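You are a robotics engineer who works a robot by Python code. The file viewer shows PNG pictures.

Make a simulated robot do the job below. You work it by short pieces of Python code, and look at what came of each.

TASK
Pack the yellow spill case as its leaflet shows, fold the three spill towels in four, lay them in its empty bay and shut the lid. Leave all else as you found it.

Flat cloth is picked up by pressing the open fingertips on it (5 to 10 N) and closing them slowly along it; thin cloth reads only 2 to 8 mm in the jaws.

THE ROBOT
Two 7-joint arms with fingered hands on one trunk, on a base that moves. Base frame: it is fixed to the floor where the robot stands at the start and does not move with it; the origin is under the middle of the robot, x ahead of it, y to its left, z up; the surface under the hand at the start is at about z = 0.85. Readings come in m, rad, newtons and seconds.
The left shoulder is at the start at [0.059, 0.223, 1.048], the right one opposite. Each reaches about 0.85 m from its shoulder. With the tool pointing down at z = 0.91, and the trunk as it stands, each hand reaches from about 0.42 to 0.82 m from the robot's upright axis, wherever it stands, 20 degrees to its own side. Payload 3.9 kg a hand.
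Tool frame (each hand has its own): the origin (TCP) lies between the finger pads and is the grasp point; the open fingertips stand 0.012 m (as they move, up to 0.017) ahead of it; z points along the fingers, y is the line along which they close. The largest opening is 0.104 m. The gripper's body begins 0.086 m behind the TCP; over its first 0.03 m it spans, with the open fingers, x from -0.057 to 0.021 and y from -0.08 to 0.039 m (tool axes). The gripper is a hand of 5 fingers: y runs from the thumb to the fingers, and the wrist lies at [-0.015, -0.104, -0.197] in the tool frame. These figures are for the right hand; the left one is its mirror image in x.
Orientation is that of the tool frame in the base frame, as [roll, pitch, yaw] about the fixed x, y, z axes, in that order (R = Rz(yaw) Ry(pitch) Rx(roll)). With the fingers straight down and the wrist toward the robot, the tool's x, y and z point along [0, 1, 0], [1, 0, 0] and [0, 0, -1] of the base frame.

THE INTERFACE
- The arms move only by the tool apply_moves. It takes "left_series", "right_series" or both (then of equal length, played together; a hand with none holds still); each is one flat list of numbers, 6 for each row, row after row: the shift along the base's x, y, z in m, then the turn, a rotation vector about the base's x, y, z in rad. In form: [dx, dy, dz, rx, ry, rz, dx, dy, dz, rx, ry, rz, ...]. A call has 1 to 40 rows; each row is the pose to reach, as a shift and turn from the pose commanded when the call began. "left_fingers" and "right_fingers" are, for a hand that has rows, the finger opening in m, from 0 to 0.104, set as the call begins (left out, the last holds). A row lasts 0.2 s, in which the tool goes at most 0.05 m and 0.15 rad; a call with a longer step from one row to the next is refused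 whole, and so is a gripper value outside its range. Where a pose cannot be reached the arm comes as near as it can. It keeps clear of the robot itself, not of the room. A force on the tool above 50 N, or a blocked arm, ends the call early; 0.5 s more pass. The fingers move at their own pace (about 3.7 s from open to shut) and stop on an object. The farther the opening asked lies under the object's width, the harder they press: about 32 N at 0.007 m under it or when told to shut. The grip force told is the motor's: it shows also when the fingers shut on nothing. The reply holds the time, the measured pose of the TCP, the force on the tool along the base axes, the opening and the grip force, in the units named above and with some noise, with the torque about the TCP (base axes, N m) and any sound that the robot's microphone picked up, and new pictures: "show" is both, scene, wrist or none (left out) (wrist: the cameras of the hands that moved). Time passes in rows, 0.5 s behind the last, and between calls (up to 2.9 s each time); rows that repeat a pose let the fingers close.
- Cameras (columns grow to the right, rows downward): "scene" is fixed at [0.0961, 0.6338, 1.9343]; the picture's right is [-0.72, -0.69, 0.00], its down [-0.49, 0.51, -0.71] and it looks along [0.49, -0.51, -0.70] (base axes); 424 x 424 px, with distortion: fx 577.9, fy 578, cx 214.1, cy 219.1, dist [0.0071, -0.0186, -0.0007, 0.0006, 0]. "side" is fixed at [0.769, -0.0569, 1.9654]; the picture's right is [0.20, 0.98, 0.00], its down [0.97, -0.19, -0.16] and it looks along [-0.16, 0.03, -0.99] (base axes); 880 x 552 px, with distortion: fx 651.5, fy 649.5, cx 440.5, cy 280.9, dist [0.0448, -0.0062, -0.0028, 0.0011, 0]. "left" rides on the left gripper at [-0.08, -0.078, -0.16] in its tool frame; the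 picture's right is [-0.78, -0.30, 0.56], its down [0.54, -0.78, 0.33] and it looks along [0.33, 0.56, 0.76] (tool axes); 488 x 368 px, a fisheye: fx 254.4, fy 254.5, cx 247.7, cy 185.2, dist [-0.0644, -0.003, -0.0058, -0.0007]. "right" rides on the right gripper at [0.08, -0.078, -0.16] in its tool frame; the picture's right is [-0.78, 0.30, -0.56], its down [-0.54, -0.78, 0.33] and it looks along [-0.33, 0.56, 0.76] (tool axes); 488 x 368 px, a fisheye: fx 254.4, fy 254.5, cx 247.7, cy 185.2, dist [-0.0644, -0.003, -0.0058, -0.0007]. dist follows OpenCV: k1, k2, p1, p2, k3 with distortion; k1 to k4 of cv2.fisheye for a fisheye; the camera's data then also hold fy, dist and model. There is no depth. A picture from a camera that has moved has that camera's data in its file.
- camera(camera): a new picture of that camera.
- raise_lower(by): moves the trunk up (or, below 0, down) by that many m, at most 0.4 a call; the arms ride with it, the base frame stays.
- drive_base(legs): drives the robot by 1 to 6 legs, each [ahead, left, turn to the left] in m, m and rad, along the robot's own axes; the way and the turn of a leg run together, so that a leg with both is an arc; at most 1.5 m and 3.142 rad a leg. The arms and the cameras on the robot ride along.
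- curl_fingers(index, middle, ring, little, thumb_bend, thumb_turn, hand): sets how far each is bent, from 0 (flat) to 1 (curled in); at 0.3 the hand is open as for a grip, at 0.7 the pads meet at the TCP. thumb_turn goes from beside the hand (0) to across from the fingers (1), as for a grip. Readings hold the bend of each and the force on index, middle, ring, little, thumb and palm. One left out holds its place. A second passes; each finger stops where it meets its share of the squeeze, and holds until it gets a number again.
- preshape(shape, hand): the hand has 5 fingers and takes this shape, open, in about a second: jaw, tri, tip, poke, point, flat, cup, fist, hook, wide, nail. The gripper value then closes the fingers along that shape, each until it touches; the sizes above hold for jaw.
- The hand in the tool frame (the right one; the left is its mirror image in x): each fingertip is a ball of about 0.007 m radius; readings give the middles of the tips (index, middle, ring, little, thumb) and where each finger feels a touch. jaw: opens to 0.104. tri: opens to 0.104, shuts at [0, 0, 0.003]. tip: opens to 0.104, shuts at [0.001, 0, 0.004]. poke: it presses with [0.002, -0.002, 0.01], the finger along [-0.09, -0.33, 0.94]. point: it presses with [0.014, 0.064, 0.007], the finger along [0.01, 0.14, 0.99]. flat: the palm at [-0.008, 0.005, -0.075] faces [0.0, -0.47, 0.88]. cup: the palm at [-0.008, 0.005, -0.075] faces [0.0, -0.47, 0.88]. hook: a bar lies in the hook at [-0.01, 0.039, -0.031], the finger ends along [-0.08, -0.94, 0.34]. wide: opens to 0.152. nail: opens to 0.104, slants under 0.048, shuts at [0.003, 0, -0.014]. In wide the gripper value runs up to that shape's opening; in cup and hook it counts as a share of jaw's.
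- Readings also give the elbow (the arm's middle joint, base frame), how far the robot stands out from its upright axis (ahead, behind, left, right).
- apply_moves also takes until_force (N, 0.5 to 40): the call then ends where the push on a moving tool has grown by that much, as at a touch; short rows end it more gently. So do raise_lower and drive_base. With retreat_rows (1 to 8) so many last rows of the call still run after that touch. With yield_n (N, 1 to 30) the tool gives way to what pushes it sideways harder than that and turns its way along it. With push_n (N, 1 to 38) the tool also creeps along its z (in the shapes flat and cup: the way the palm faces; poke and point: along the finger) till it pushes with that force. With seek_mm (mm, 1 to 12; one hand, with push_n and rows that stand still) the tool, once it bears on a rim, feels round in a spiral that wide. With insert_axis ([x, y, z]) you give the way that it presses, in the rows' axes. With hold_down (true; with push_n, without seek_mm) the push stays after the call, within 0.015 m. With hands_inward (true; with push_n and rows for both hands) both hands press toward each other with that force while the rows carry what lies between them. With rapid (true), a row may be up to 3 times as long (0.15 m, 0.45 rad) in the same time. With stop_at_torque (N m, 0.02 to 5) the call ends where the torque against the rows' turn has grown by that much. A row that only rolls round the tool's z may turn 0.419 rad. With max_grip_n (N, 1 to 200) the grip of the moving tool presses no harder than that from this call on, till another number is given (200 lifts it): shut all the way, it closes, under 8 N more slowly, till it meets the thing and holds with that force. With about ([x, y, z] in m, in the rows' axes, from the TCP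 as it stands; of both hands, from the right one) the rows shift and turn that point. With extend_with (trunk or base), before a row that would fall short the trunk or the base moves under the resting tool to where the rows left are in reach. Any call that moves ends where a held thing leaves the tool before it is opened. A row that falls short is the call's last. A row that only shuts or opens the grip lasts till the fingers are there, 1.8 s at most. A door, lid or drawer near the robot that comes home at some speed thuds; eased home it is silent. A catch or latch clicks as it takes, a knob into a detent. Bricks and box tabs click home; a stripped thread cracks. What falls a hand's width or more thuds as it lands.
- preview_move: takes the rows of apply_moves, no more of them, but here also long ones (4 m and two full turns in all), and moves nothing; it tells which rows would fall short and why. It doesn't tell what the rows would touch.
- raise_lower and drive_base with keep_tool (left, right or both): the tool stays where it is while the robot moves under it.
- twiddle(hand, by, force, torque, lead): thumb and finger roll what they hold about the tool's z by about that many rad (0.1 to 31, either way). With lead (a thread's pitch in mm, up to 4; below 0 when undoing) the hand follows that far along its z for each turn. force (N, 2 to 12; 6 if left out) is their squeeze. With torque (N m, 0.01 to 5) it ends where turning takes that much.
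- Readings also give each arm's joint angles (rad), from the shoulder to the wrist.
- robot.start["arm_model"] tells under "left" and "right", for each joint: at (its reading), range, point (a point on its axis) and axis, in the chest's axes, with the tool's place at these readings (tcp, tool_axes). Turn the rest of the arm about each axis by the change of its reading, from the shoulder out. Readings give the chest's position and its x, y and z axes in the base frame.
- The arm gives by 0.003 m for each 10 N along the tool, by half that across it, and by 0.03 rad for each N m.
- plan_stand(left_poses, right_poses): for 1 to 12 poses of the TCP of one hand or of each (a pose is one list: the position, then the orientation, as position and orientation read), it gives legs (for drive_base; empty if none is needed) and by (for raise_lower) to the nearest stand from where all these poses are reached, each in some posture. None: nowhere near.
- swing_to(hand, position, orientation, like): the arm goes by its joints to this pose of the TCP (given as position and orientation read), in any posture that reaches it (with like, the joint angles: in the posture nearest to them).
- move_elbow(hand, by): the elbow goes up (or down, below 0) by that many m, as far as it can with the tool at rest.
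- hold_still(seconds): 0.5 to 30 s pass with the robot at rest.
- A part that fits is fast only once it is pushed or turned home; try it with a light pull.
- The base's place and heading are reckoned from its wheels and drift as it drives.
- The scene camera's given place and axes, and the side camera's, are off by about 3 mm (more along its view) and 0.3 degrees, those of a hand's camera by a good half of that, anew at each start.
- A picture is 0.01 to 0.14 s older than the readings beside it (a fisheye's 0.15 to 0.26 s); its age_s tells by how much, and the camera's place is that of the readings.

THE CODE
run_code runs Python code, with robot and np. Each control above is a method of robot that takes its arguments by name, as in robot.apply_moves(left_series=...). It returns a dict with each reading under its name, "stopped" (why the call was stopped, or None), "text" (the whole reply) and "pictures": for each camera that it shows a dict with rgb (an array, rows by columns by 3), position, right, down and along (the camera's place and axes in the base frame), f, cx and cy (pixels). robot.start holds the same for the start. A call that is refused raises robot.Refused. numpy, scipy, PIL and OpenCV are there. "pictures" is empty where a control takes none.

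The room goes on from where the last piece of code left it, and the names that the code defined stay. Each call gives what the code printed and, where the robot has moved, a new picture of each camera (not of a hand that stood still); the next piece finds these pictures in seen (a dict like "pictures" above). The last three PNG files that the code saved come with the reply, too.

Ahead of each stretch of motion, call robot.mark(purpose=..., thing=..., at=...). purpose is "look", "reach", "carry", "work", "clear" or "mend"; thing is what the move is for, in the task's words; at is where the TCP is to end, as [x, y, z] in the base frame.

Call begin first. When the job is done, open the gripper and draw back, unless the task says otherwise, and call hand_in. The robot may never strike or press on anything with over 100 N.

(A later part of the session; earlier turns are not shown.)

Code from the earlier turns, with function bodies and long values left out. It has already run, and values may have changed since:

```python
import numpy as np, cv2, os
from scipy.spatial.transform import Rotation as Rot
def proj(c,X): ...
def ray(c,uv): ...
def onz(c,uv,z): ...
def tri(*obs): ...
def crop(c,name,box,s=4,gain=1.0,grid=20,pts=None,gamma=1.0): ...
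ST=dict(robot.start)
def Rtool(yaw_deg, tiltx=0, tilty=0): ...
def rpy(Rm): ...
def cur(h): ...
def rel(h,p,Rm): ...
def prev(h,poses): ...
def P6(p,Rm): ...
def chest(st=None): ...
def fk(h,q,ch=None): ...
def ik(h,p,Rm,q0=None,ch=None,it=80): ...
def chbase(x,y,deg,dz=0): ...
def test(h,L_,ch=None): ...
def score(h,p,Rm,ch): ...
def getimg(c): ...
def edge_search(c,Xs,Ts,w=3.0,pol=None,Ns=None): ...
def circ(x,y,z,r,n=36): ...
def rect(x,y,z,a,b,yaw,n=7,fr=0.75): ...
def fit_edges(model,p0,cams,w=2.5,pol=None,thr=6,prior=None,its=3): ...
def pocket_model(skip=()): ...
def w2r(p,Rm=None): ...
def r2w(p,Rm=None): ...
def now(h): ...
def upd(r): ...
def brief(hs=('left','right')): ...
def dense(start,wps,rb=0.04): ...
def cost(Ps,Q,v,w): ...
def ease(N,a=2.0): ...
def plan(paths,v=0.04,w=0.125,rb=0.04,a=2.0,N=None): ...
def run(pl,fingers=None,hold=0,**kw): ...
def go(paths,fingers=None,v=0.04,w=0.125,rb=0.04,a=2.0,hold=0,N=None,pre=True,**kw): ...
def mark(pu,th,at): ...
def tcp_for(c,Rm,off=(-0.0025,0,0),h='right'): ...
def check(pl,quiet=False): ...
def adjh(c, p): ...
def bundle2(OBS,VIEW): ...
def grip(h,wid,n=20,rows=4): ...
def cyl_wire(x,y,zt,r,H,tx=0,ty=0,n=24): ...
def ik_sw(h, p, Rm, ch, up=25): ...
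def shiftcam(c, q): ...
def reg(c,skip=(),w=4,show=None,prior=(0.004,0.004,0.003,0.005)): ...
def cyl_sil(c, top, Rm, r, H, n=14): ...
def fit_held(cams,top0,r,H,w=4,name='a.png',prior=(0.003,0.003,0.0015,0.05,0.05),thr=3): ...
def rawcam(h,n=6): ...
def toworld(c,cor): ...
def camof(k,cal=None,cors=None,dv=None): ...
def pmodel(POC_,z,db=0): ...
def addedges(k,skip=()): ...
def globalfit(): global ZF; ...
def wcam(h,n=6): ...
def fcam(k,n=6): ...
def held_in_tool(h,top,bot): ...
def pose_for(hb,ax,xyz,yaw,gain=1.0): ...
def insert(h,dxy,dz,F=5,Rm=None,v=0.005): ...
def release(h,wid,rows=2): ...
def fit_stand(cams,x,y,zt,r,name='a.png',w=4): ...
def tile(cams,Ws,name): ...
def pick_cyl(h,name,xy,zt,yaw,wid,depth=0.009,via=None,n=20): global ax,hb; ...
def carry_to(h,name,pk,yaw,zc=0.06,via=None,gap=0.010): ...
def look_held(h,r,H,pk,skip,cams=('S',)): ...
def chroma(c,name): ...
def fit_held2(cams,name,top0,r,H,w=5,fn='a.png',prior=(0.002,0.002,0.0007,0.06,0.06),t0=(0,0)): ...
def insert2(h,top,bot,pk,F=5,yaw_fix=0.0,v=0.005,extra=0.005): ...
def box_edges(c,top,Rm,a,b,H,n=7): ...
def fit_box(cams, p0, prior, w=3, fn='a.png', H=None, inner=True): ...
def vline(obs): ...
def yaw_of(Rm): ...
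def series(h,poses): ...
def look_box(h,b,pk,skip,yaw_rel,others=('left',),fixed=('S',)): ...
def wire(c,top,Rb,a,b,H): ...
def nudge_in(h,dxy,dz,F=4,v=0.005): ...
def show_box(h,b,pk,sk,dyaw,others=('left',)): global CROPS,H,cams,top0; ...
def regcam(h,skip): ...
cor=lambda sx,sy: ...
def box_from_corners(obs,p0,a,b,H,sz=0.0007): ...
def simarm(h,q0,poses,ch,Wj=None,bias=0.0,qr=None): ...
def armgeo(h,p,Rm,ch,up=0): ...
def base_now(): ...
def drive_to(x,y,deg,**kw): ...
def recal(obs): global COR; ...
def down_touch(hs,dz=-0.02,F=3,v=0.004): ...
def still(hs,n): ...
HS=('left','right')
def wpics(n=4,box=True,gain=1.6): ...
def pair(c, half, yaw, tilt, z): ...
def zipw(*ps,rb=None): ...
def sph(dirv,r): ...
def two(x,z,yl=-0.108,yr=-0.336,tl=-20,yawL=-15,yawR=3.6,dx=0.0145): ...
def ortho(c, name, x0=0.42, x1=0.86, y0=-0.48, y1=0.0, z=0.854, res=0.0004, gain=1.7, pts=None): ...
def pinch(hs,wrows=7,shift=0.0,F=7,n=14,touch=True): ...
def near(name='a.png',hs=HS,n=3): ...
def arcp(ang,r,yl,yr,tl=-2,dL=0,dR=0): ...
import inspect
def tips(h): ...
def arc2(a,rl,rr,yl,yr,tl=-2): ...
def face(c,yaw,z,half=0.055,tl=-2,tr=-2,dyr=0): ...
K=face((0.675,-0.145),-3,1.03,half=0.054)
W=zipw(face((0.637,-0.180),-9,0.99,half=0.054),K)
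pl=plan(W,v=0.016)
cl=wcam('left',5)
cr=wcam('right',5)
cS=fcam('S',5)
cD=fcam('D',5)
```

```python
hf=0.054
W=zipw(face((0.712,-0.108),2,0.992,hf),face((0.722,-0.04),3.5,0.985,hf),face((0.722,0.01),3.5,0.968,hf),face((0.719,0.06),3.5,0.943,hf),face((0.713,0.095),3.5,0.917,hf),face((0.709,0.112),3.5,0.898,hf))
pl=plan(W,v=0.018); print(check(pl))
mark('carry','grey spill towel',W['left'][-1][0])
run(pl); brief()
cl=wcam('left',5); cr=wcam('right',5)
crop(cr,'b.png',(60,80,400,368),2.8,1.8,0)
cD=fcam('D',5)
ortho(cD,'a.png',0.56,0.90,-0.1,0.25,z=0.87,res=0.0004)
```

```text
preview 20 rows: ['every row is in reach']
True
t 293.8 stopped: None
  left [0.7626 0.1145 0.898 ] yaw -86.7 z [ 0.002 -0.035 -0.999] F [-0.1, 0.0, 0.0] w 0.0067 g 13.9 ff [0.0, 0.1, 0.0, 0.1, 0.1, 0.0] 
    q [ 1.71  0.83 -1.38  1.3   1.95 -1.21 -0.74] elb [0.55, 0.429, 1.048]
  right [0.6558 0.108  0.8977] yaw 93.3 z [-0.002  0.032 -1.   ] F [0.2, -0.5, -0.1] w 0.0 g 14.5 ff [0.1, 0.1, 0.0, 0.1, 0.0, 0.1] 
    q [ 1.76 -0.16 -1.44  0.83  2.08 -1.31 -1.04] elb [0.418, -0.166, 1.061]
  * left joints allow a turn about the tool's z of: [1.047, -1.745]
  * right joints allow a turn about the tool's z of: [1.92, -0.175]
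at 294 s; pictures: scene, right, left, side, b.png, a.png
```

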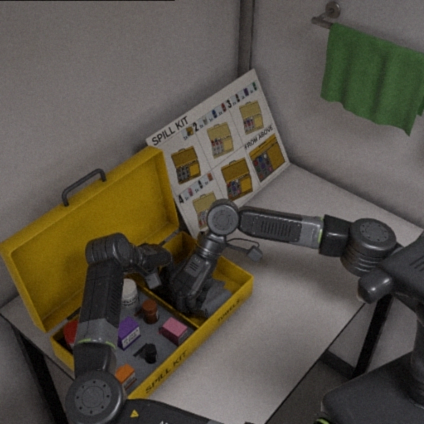

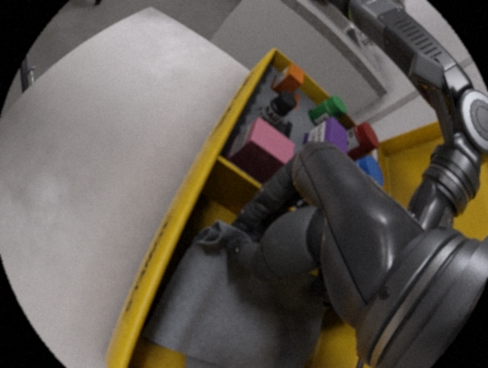

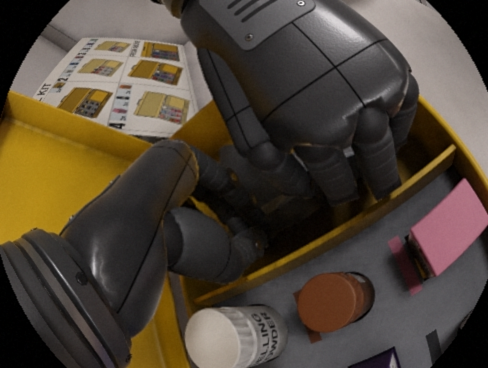

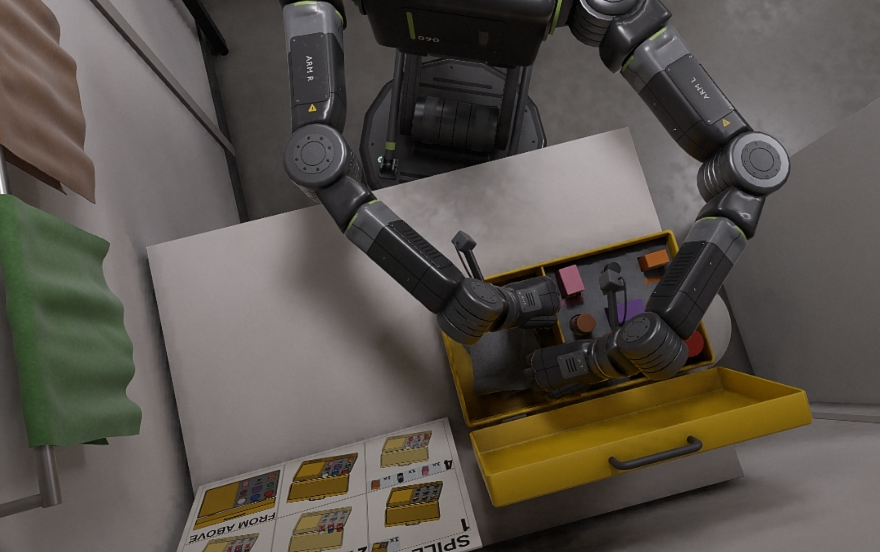

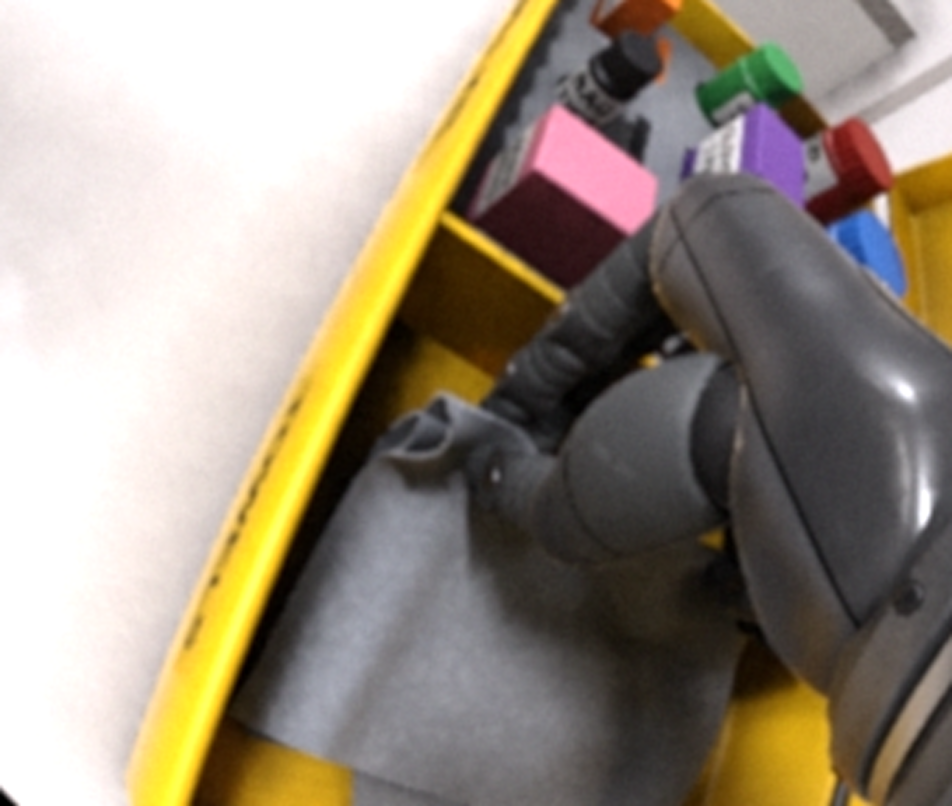

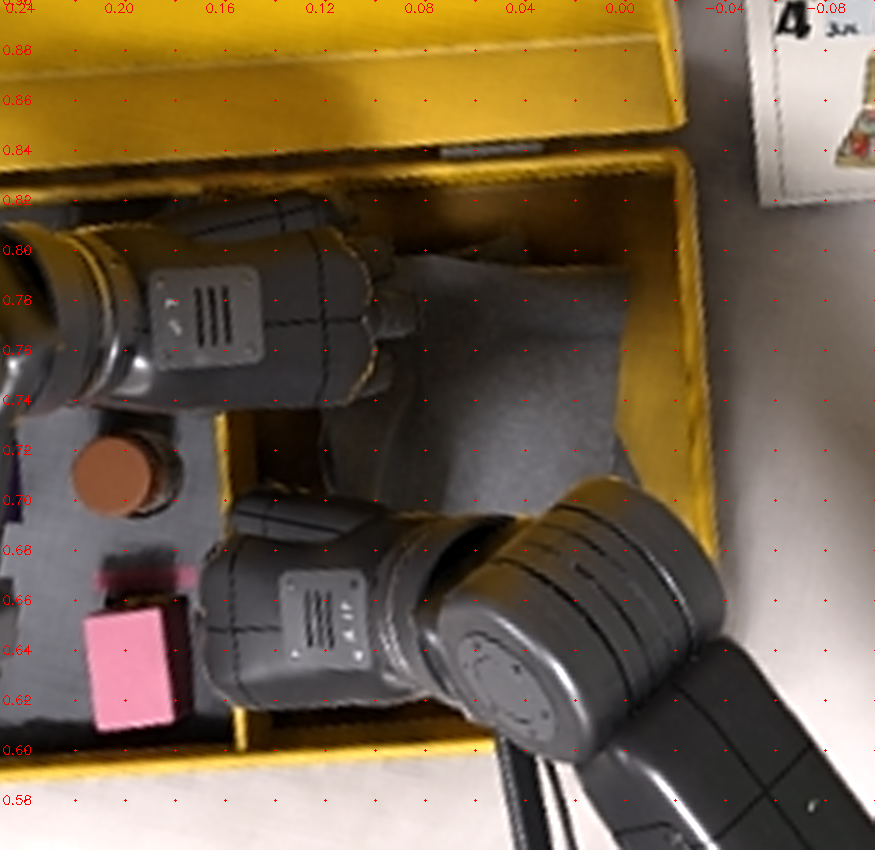

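```python
mark('clear','grey spill towel',face((0.70,0.10),3.5,1.0,0.06)['left'][0])
K=face((0.709,0.116),3.5,0.889,hf)
go(zipw(K),v=0.006,pre=False,until_force=6); brief()
pl={h:[now(h)]*4 for h in HS}
run(pl,{'left':0.024,'right':0.02})
W=zipw(face((0.709,0.122),3.5,0.925,hf),face((0.70,0.11),3.5,0.985,0.06))
go(W,v=0.02); brief()
cl=wcam('left',5); cr=wcam('right',5)
crop(cr,'b.png',(60,80,400,368),2.8,1.8,0)
crop(cl,'c.png',(100,60,488,368),2.6,2.2,0)
cD=fcam('D',5)
ortho(cD,'a.png',0.56,0.90,-0.1,0.25,z=0.87,res=0.0004)
```

```text
t 295.3 stopped: stopped in row 4 (right hand): the force on the tool changed by as much as was asked; the commanded pose now lies on the row's line, as far along as the tool got
  left [0.7628 0.1184 0.8903] yaw -86.7 z [ 0.002 -0.035 -0.999] F [-0.6, -0.4, 0.0] w 0.0067 g 13.9 ff [0.0, 0.1, 0.1, 0.0, 0.0, 0.0] 
    q [ 1.7   0.84 -1.38  1.31  1.95 -1.2  -0.75] elb [0.549, 0.432, 1.044]
  right [0.6552 0.1105 0.8927] yaw 93.5 z [-0.002  0.04  -0.999] F [0.5, -2.8, 0.2] w 0.0 g 14.0 ff [0.0, 2.1, 0.0, 0.1, 0.0, 0.1] 
    q [ 1.75 -0.16 -1.43  0.83  2.07 -1.31 -1.05] elb [0.418, -0.165, 1.057]
  * left joints allow a turn about the tool's z of: [1.047, -1.745]
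  * right joints allow a turn about the tool's z of: [2.094, -0.175]
  * stopped in row 4 (right hand): the force on the tool changed by as much as was asked; the commanded pose now lies on the row's line, as far along as the tool got
t 299.1 stopped: None
  left [0.7609 0.117  0.9838] yaw -86.3 z [ 0.002 -0.035 -0.999] F [-0.1, -0.1, -0.1] w 0.0238 g 0.1 ff [0.0, 0.0, 0.1, 0.1, 0.0, 0.0] 
    q [ 1.85  0.79 -1.32  1.24  1.96 -1.37 -0.68] elb [0.553, 0.418, 1.082]
  right [0.6395 0.1115 0.9844] yaw 93.8 z [-0.004  0.029 -1.   ] F [0.0, -0.7, -0.4] w 0.02 g 0.0 ff [0.0, 0.1, 0.0, 0.0, 0.1, 0.0] 
    q [ 1.92 -0.16 -1.4   0.84  2.17 -1.4  -0.96] elb [0.412, -0.165, 1.113]
  * left joints allow a turn about the tool's z of: [0.873, -1.745]
  * right joints allow a turn about the tool's z of: [1.92, -0.175]
at 299 s; pictures: scene, right, left, side, b.png, c.png, a.png
```

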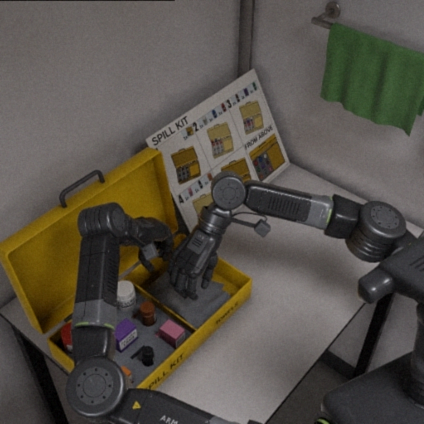

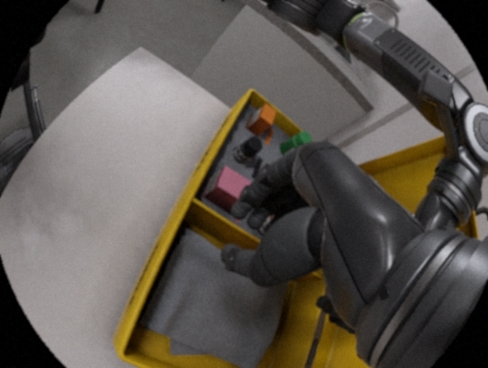

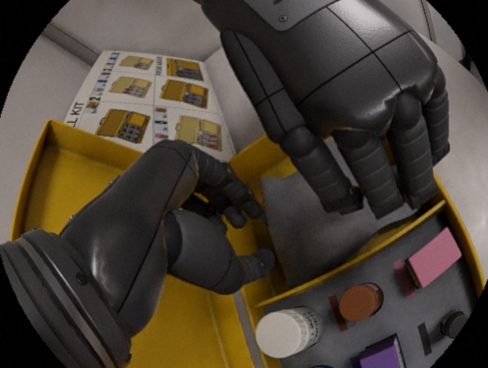

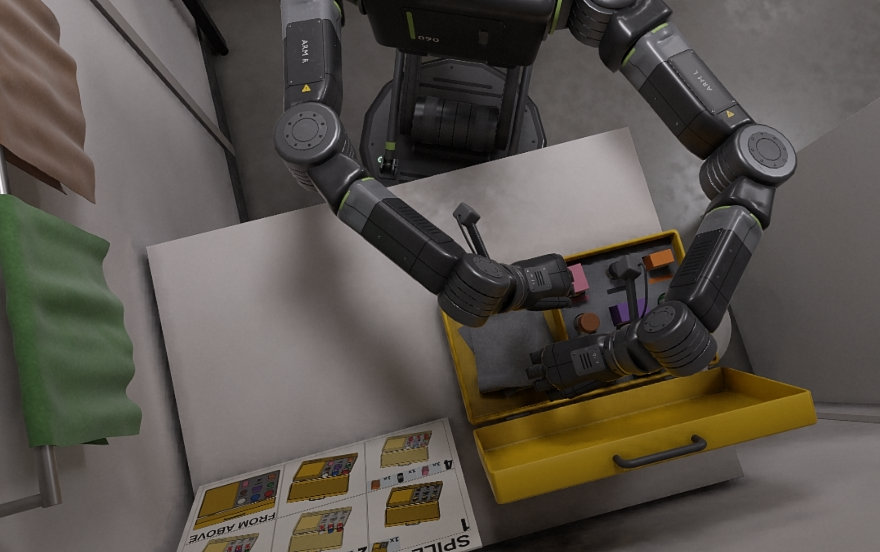

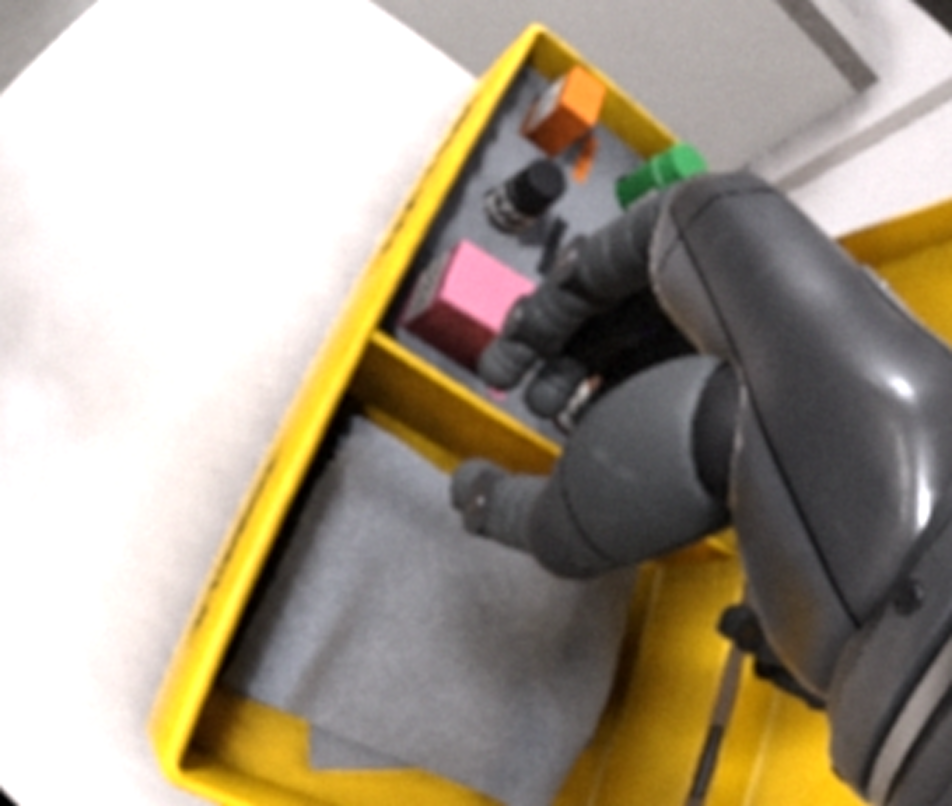

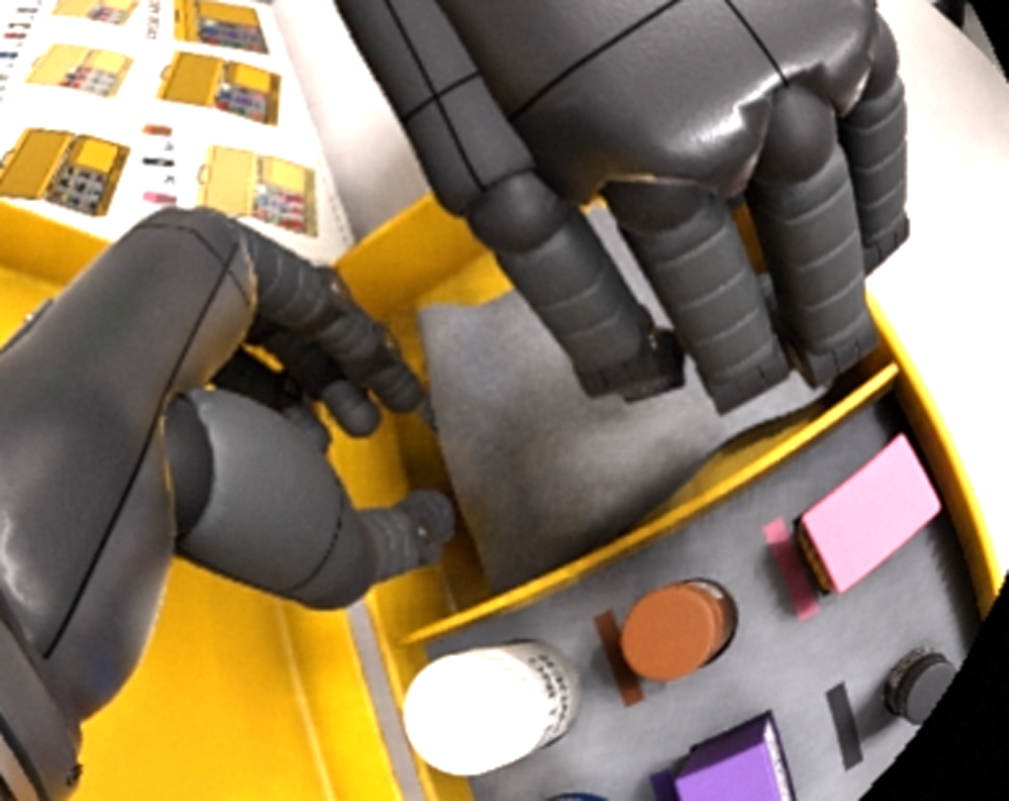

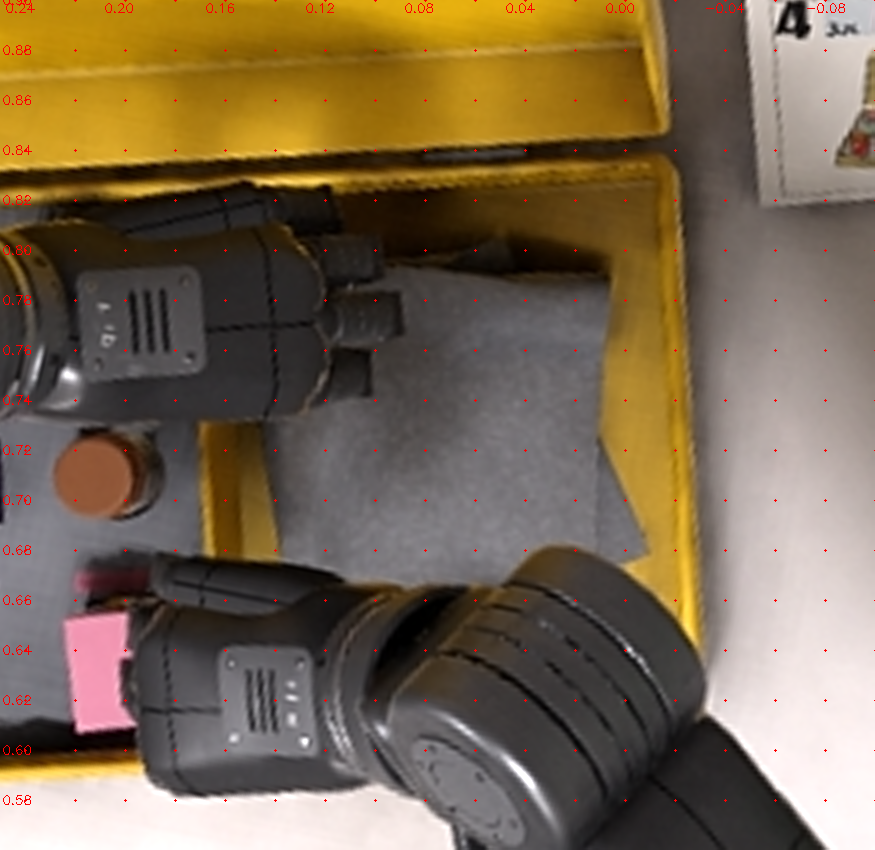

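```python
cD=fcam('D',8); cS=fcam('S',8)
crop(cD,'a.png',(0,0,200,552),2.6,1.7,20)
crop(cS,'b.png',(290,0,424,150),7,1.7,10)
print(ST['stands out'] if 'stands out' in ST else [k for k in ST if k not in('text','pictures')])
```

```text
[0.67, 0.42, 0.52, 0.28]
at 299 s; pictures: a.png, b.png
```

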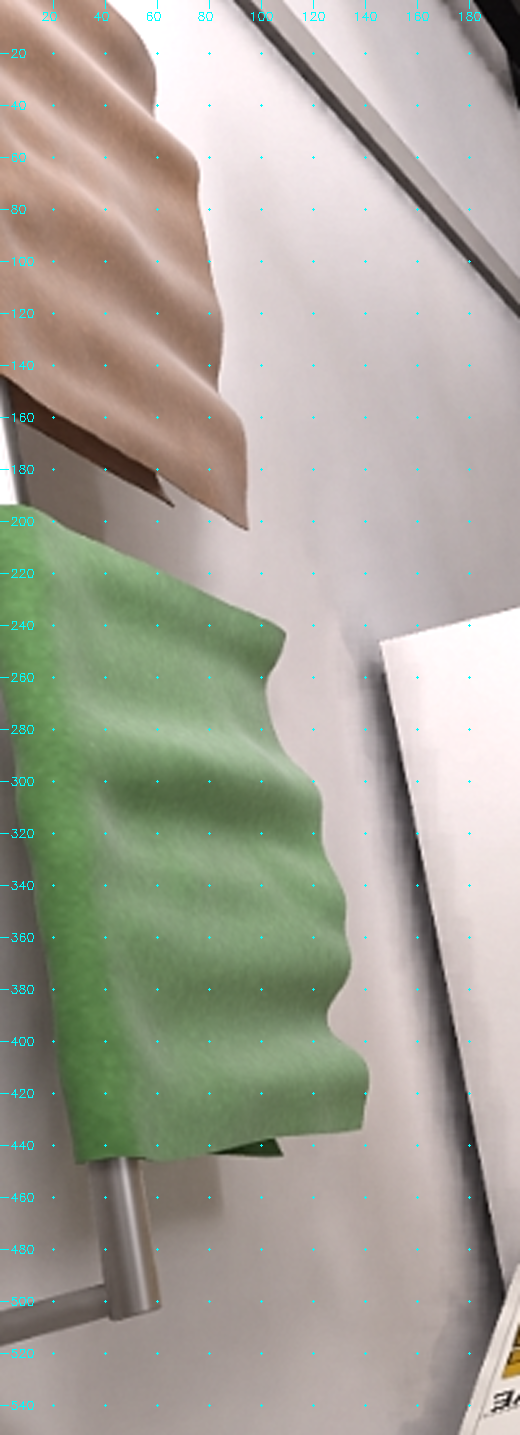

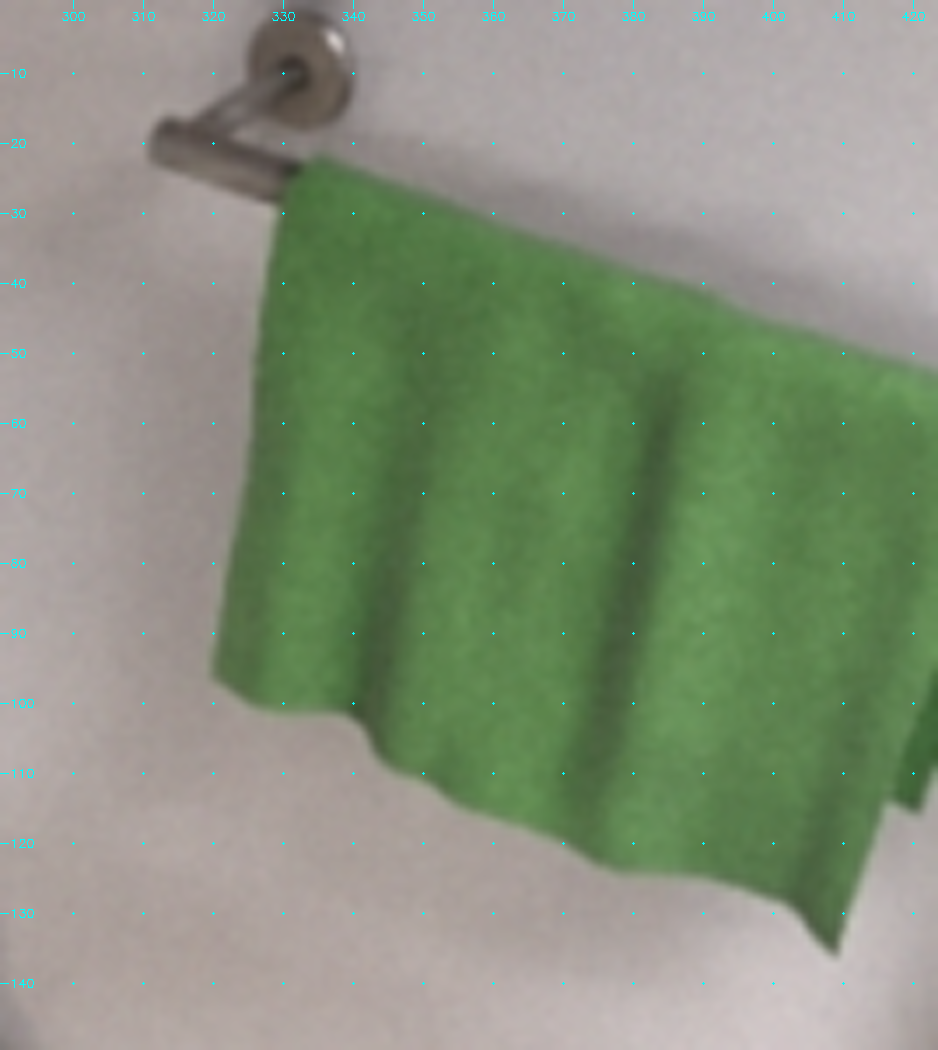

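```python
print('front far',tri((cD,(138.5,434)),(cS,(320,96.5))))
print('front near',tri((cD,(109,243.5)),(cS,(409,136))))
def ony(c,uv,dy):
    d=ray(c,uv); o=np.array(c['position']); 
    # plane y = -0.426+0.062*(x-0.805)+dy
    nn=np.array([-0.062,1,0]); k=-0.426-0.062*0.805+dy
    return o+d*(k-nn@o)/(nn@d)
for dy in(-0.03,-0.02,-0.01,0.0):
    print(dy,'back far',ony(cD,(108,444),dy).round(3),'back near',ony(cS,(421,115.5),dy).round(3),'brown back',ony(cD,(66,194),dy).round(3))
for dy in(0.0,0.01,0.02,0.03):
    print(dy,'brown front',ony(cD,(95,203),dy).round(3))
print('rail end',tri((cD,(51,504)),(cS,(312.5,19.5))))
print('green top far',tri((cD,(41,446)),(cS,(333,23))))
for uv in [(41,446),(5,195),(0,143)]: print(onz(cD,uv,1.343))
```

```text
front far (array([ 0.7526, -0.4268,  1.1492]), [0.0004, 0.0004])
front near (array([ 0.51  , -0.4337,  1.151 ]), [0.0001, 0.0001])
-0.03 back far [ 0.758 -0.459  1.158] back near [ 0.512 -0.474  1.185] brown back [ 0.435 -0.479  1.151]
-0.02 back far [ 0.758 -0.449  1.178] back near [ 0.509 -0.464  1.192] brown back [ 0.444 -0.468  1.171]
-0.01 back far [ 0.758 -0.439  1.198] back near [ 0.505 -0.455  1.198] brown back [ 0.452 -0.458  1.192]
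0.0 back far [ 0.759 -0.429  1.219] back near [ 0.501 -0.445  1.205] brown back [ 0.46  -0.447  1.212]
0.0 brown front [ 0.451 -0.448  1.144]
0.01 brown front [ 0.46  -0.437  1.166]
0.02 brown front [ 0.468 -0.427  1.188]
0.03 brown front [ 0.477 -0.416  1.211]
rail end (array([ 0.8042, -0.4297,  1.3295]), [0.0005, 0.0005])
green top far (array([ 0.7497, -0.429 ,  1.3395]), [0.0006, 0.0006])
[ 0.7502 -0.4264  1.343 ]
[ 0.5045 -0.4368  1.343 ]
[ 0.4506 -0.4363  1.343 ]
at 299 s; pictures: none, as the robot has not moved
```

```python
def via(S,p,Rm):
    # the pose that, after driving to stand S, becomes (p,Rm)
    b=base_now(); Rz=Rot.from_euler('z',b[2]-np.radians(S[2])).as_matrix()
    return Rz@(np.array(p)-[S[0],S[1],0])+[b[0],b[1],0],Rz@Rm
def viaK(S,K): return {h:via(S,*K[h]) for h in K}
RY=3.55; ra=np.array([np.cos(np.radians(RY)),np.sin(np.radians(RY)),0]); rn=np.array([-ra[1],ra[0],0])   # along the rail, out of the wall
def railpt(x): return np.array([x,-0.4297+0.062*(x-0.804),1.3305])
def railK(xl,xr,back,up=0,tl=-90,toe=0):
    return {'left':(railpt(xl)+back*rn+[0,0,up],Rtool(RY-90-toe,tl)),'right':(railpt(xr)+back*rn+[0,0,up],Rtool(RY-90+toe,tl))}
def prev(Ks,**kw):
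    pl={h:[K[h] for K in Ks] for h in Ks[0]}
    r=robot.preview_move(**{h+'_series':series(h,p) for h,p in pl.items()})
    print([ln for ln in r['text'].split('\n') if 'fingertips at' not in ln])
def geo(S,Ks,dz=0):
    ch=chbase(*S,dz)
    for K in Ks:
        s=''
        for h in K:
            dd,E,wr,out,bend=armgeo(h,*K[h],ch,0); s+=f' {h[0]} d={dd:.3f} E={E.round(2)} bend={bend:.0f} |'
        print(s)
for S in [(0.14,0.09,-52),(0.15,0.07,-50)]:
    Ks=[railK(0.727,0.525,0.10),railK(0.727,0.525,0.0),railK(0.727,0.525,0.08,0.04,-75),pair((0.58,-0.24),0.101,-55,-40,1.25),pair((0.51,-0.19),0.101,-20,-20,1.07),pair((0.71,-0.263),0.101,-20,-20,0.875),face((0.63,-0.235),-20,0.93),face((0.63,-0.235),-20,0.863),face((0.63,-0.235),-20,1.03)]
    geo(S,Ks); prev([viaK(S,K) for K in Ks])
print(Rtool(RY-90,-90).round(2))
```

```text
l d=0.520 E=[0.67 0.15 1.14] bend=22 | r d=0.525 E=[ 0.24 -0.3   1.14] bend=100 |
 l d=0.591 E=[0.63 0.04 1.14] bend=25 | r d=0.551 E=[ 0.22 -0.32  1.14] bend=89 |
 l d=0.560 E=[0.64 0.13 1.19] bend=13 | r d=0.564 E=[ 0.24 -0.26  1.19] bend=98 |
 l d=0.398 E=[0.63 0.26 1.21] bend=62 | r d=0.466 E=[ 0.17 -0.33  1.2 ] bend=104 |
 l d=0.272 E=[0.66 0.11 1.15] bend=132 | r d=0.387 E=[ 0.07 -0.4   1.14] bend=69 |
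 l d=0.370 E=[0.68 0.19 1.03] bend=86 | r d=0.560 E=[ 0.21 -0.34  1.04] bend=39 |
 l d=0.514 E=[0.68 0.14 1.09] bend=64 | r d=0.605 E=[ 0.25 -0.3   1.09] bend=86 |
 l d=0.508 E=[0.68 0.14 1.05] bend=58 | r d=0.600 E=[ 0.25 -0.3   1.05] bend=81 |
 l d=0.538 E=[0.66 0.13 1.14] bend=73 | r d=0.625 E=[ 0.27 -0.25  1.14] bend=99 |
['every row is in reach']
 l d=0.508 E=[0.67 0.15 1.14] bend=22 | r d=0.507 E=[ 0.26 -0.32  1.14] bend=104 |
 l d=0.577 E=[0.65 0.04 1.14] bend=24 | r d=0.529 E=[ 0.23 -0.35  1.14] bend=93 |
 l d=0.548 E=[0.65 0.13 1.19] bend=11 | r d=0.548 E=[ 0.26 -0.29  1.19] bend=103 |
 l d=0.388 E=[0.63 0.26 1.21] bend=63 | r d=0.451 E=[ 0.19 -0.35  1.2 ] bend=110 |
 l d=0.261 E=[0.66 0.1  1.15] bend=134 | r d=0.365 E=[ 0.08 -0.42  1.14] bend=73 |
 l d=0.356 E=[0.69 0.19 1.03] bend=87 | r d=0.535 E=[ 0.22 -0.38  1.04] bend=43 |
 l d=0.500 E=[0.68 0.14 1.09] bend=63 | r d=0.580 E=[ 0.25 -0.34  1.09] bend=81 |
 l d=0.495 E=[0.69 0.15 1.05] bend=57 | r d=0.575 E=[ 0.25 -0.35  1.05] bend=76 |
 l d=0.525 E=[0.67 0.13 1.14] bend=73 | r d=0.602 E=[ 0.26 -0.32  1.14] bend=92 |
['every row is in reach']
[[ 1.    0.    0.06]
 [ 0.06 -0.   -1.  ]
 [ 0.    1.   -0.  ]]
at 299 s; pictures: scene, side
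```

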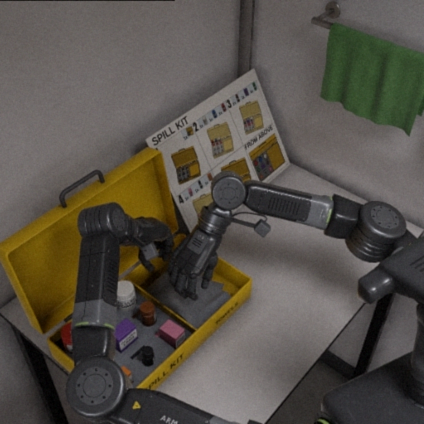

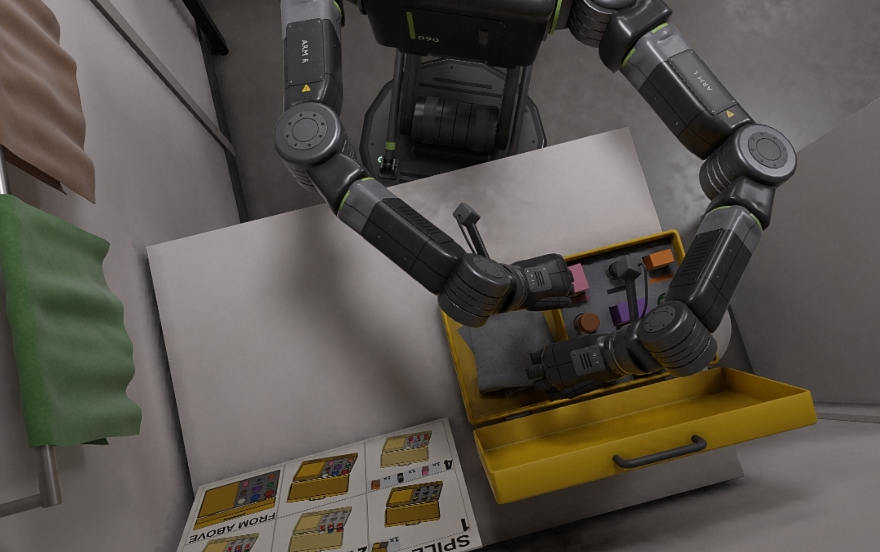

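```python
S0=(0.116,0.111,-20.5); SB=(0.116,0.111,-70)
Ks=[railK(0.427,0.222,0.10),railK(0.427,0.222,0.0),railK(0.427,0.222,0.08,0.04,-75),pair((0.26,-0.335),0.1025,-76,-45,1.28),pair((0.226,-0.338),0.1025,-68,-30,1.19)]
geo(SB,Ks); prev([viaK(SB,K) for K in Ks])
K0=viaK(SB,Ks[0]); print(K0['left'][0],K0['right'][0],yaw_of(K0['left'][1]) )
pL,RL=now('left'); pR,RR=now('right')
W={'left':[(np.array([0.745,0.115,1.08]),Rtool(-80,-15)),(np.array([0.70,0.075,1.22]),Rtool(-55,-55)),K0['left']],
   'right':[(np.array([0.61,0.03,1.07]),Rtool(62,-12)),(np.array([0.57,-0.08,1.21]),Rtool(5,-50)),K0['right']]}
pl=plan(W,v=0.04,w=0.14); print(check(pl))
for h in HS:
    for p,Rm in pl[h][::3]:
        dd,E,wr,out,bend=armgeo(h,p,Rm,chest(),up=0); print(h,p.round(3),dd.round(3),E.round(3),wr.round(3),round(bend))
```

```text
l d=0.347 E=[0.64 0.04 1.15] bend=51 | r d=0.350 E=[-0.06 -0.33  1.15] bend=103 |
 l d=0.435 E=[ 0.62 -0.03  1.14] bend=44 | r d=0.407 E=[-0.09 -0.33  1.15] bend=88 |
 l d=0.404 E=[0.62 0.04 1.2 ] bend=45 | r d=0.406 E=[-0.05 -0.31  1.2 ] bend=104 |
 l d=0.379 E=[ 0.58 -0.02  1.21] bend=91 | r d=0.368 E=[-0.14 -0.29  1.21] bend=108 |
 l d=0.372 E=[ 0.54 -0.09  1.19] bend=112 | r d=0.342 E=[-0.23 -0.27  1.2 ] bend=90 |
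['every row is in reach']
[0.668  0.0435 1.3305] [ 0.5455 -0.1214  1.3305] -0.6387793901284049
preview 22 rows: ['every row is in reach']
True
left [0.76  0.117 0.991] 0.535 [0.544 0.429 1.12 ] [0.766 0.232 1.182] 73
left [0.748 0.115 1.061] 0.521 [0.523 0.456 1.146] [0.739 0.261 1.23 ] 67
left [0.732 0.104 1.12 ] 0.482 [0.494 0.492 1.157] [0.69  0.28  1.251] 51
left [0.717 0.09  1.166] 0.437 [0.471 0.516 1.16 ] [0.639 0.282 1.252] 32
left [0.702 0.077 1.213] 0.395 [0.461 0.527 1.159] [0.592 0.268 1.248] 18
left [0.689 0.064 1.258] 0.361 [0.469 0.52  1.156] [0.554 0.241 1.239] 23
left [0.676 0.052 1.302] 0.343 [0.494 0.494 1.152] [0.528 0.204 1.23 ] 40
left [0.668 0.044 1.33 ] 0.343 [0.515 0.467 1.15 ] [0.518 0.173 1.226] 52
right [0.638 0.106 0.99 ] 0.587 [ 0.411 -0.173  1.12 ] [ 0.656 -0.005  1.183] 80
right [0.619 0.054 1.045] 0.524 [ 0.37  -0.273  1.143] [ 0.588 -0.078  1.224] 65
right [0.602 0.007 1.1  ] 0.452 [ 0.311 -0.342  1.159] [ 0.501 -0.124  1.251] 51
right [ 0.588 -0.031  1.148] 0.386 [ 0.264 -0.377  1.165] [ 0.421 -0.135  1.257] 47
right [ 0.574 -0.069  1.197] 0.338 [ 0.248 -0.385  1.168] [ 0.364 -0.119  1.256] 60
right [ 0.562 -0.093  1.248] 0.316 [ 0.283 -0.363  1.165] [ 0.339 -0.077  1.247] 84
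right [ 0.552 -0.11   1.298] 0.326 [ 0.327 -0.327  1.156] [ 0.352 -0.035  1.233] 100
right [ 0.546 -0.121  1.33 ] 0.349 [ 0.345 -0.307  1.15 ] [ 0.378 -0.016  1.226] 104
at 299 s; pictures: scene, side
```

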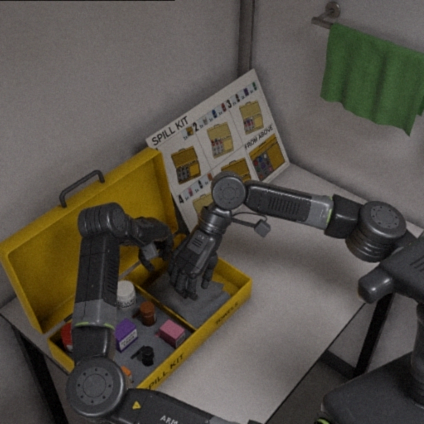

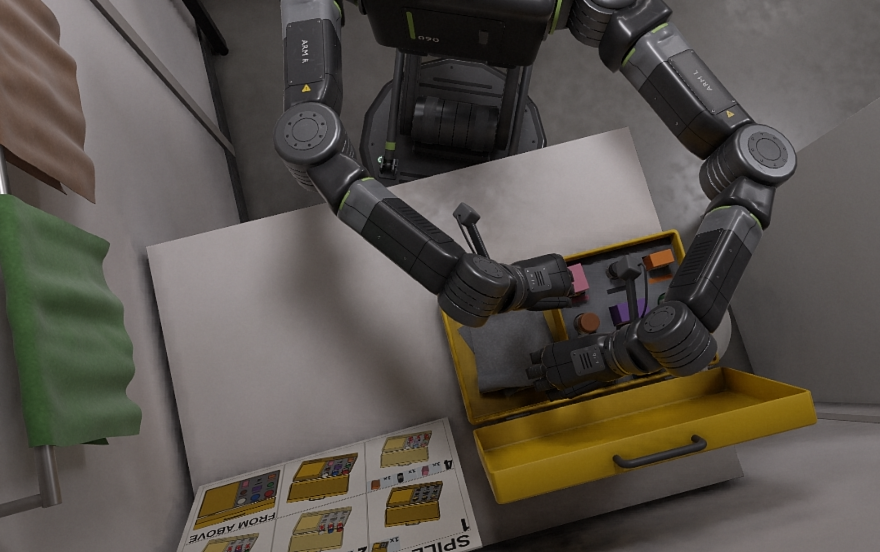

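```python
SB=(0.105,0.17,-72)
Ks=[railK(0.427,0.222,0.09),railK(0.427,0.222,0.0),railK(0.427,0.222,0.08,0.04,-75),pair((0.26,-0.32),0.1025,-76,-45,1.28),pair((0.22,-0.31),0.1025,-70,-30,1.19)]
geo(SB,Ks); prev([viaK(SB,K) for K in Ks])
K0=viaK(SB,Ks[0]); print(K0['left'][0],K0['right'][0])
W={'left':[(np.array([0.748,0.11,1.08]),Rtool(-80,-15)),(np.array([0.735,0.07,1.22]),Rtool(-55,-55)),K0['left']],
   'right':[(np.array([0.625,0.03,1.07]),Rtool(62,-12)),(np.array([0.62,-0.07,1.21]),Rtool(5,-50)),K0['right']]}
pl=plan(W,v=0.04,w=0.14); ok=check(pl)
Emin=min(armgeo('right',p,Rm,chest(),up=0)[1][1] for p,Rm in pl['right']); print(Emin)
if ok and Emin>-0.372:
    mark('reach','brown spill towel',Ks[0]['right'][0])
    run(pl,{'left':0.036,'right':0.036}); brief()
    cD=fcam('D',6); cS=fcam('S',6)
    ortho(cD,'a.png',0.56,0.90,-0.1,0.25,z=0.87,res=0.0004,gain=2.0)
    ortho(cS,'b.png',0.56,0.90,-0.1,0.25,z=0.87,res=0.0004,gain=2.0)
```

```text
l d=0.401 E=[0.62 0.05 1.15] bend=46 | r d=0.399 E=[-0.09 -0.27  1.15] bend=92 |
 l d=0.483 E=[ 0.58 -0.01  1.14] bend=38 | r d=0.459 E=[-0.1  -0.27  1.14] bend=78 |
 l d=0.444 E=[0.6  0.06 1.2 ] bend=40 | r d=0.444 E=[-0.08 -0.25  1.2 ] bend=92 |
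 l d=0.401 E=[0.57 0.02 1.21] bend=85 | r d=0.396 E=[-0.16 -0.23  1.21] bend=98 |
 l d=0.386 E=[ 0.54 -0.03  1.19] bend=105 | r d=0.365 E=[-0.23 -0.21  1.19] bend=88 |
['every row is in reach']
[0.7314 0.0293 1.3305] [ 0.6148 -0.1397  1.3305]
preview 22 rows: ['every row is in reach']
-0.36836269956169143
t 304.0 stopped: None
  left [0.7314 0.0288 1.3308] yaw -111.0 z [ 0.823 -0.567 -0.001] F [0.0, 1.7, -0.5] w 0.0342 g 0.1 ff [0.0, 0.1, 0.0, 0.0, 0.0, 0.0] 
    q [ 1.65  0.69 -0.84  1.9  -0.13 -0.78  1.23] elb [0.564, 0.389, 1.041]
  right [ 0.6145 -0.1395  1.3309] yaw 19.2 z [ 0.824 -0.566 -0.002] F [0.5, -0.4, -0.6] w 0.0348 g 0.1 ff [0.1, 0.1, 0.0, 0.1, 0.1, 0.0] 
    q [ 2.55  0.35 -1.87  1.91  0.1  -1.72  1.7 ] elb [0.267, -0.286, 1.274]
  * left joints allow a turn about the tool's z of: [5.585, -2.443]
  * right joints allow a turn about the tool's z of: [0.524, -4.363]
at 304 s; pictures: scene, right, left, side, a.png, b.png
```

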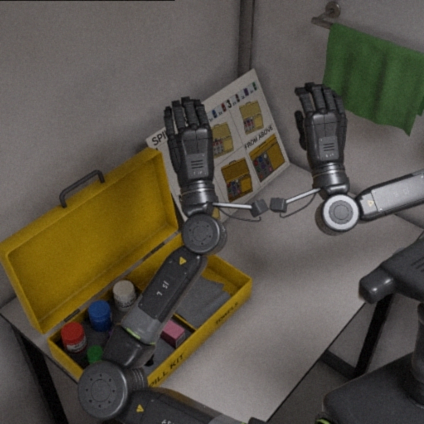

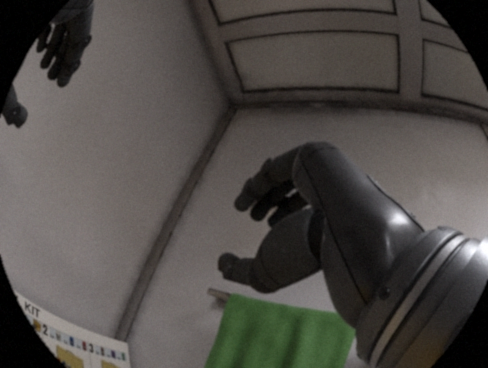

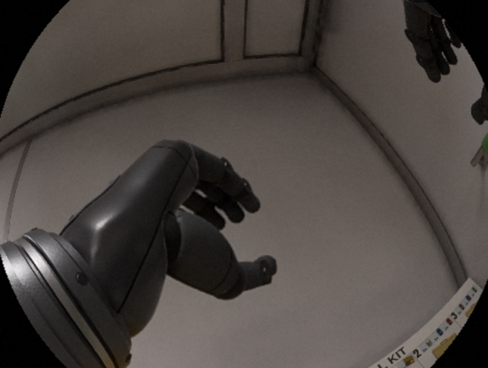

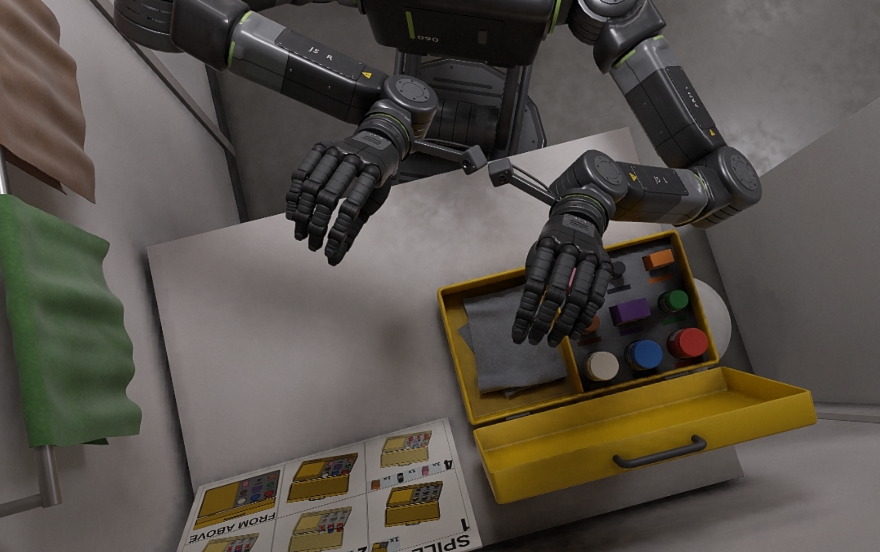

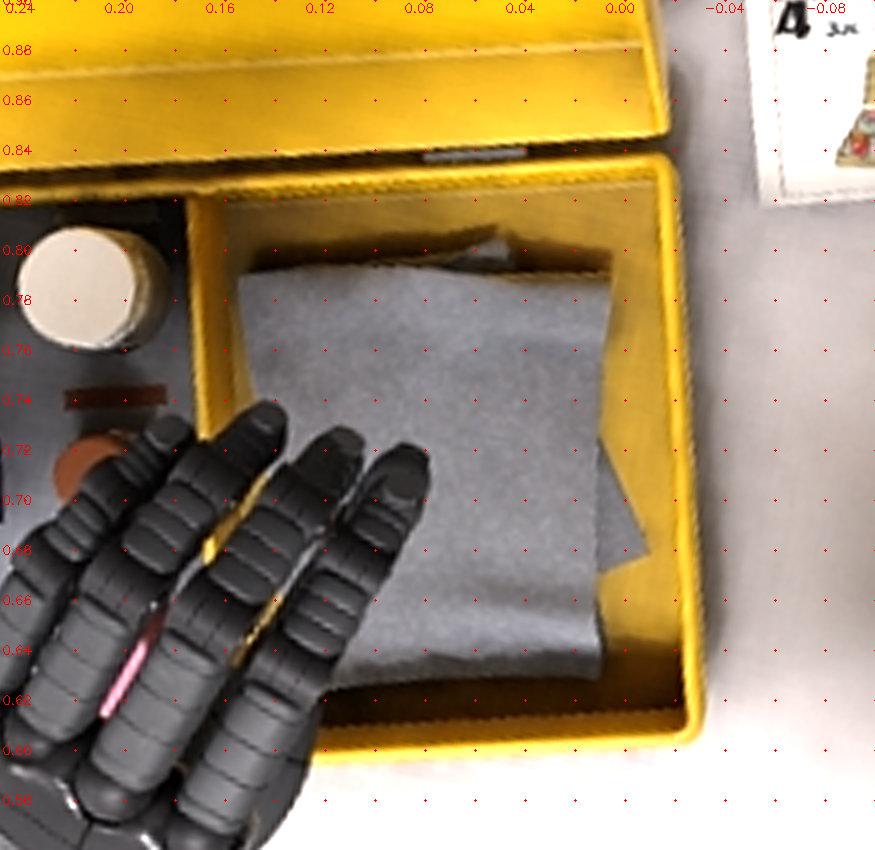

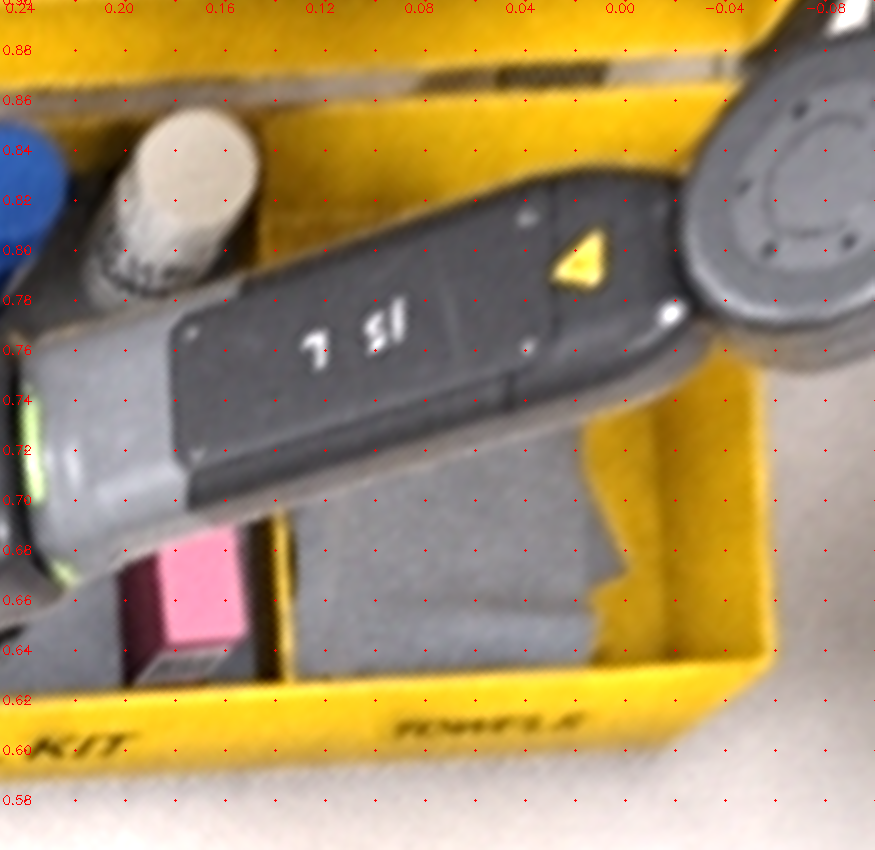

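```python
mark('reach','brown spill towel',railK(0.427,0.222,0.09)['left'][0])
drive_to(*SB); brief()
cl=wcam('left',6); cr=wcam('right',6); cD=fcam('D',6); cS=fcam('S',6)
RP=np.array([railpt(x) for x in np.arange(0.1,0.81,0.02)])
crop(cl,'a.png',(130,40,488,368),3,2.0,20,pts=proj(cl,RP))
crop(cr,'b.png',(0,40,358,368),3,2.0,20,pts=proj(cr,RP))
```

```text
base [ 0.1027  0.1699 -1.2757] -73.09066336438633
t 306.9 stopped: None
  left [ 0.4148 -0.3681  1.3302] yaw -153.6 z [ 0.046 -0.999 -0.002] F [1.2, 1.1, -0.5] w 0.0342 g 0.1 ff [0.0, 0.0, 0.0, 0.1, 0.0, 0.0] 
    q [ 1.65  0.69 -0.84  1.9  -0.13 -0.78  1.23] elb [0.6, -0.016, 1.04]
  right [ 0.2099 -0.3778  1.3301] yaw -51.7 z [ 0.048 -0.999 -0.004] F [-0.2, -0.5, -0.8] w 0.0348 g 0.0 ff [0.0, 0.0, 0.1, 0.0, 0.0, 0.0] 
    q [ 2.55  0.35 -1.87  1.91  0.1  -1.72  1.7 ] elb [-0.118, -0.19, 1.274]
at 307 s; pictures: scene, right, left, side, a.png, b.png
```

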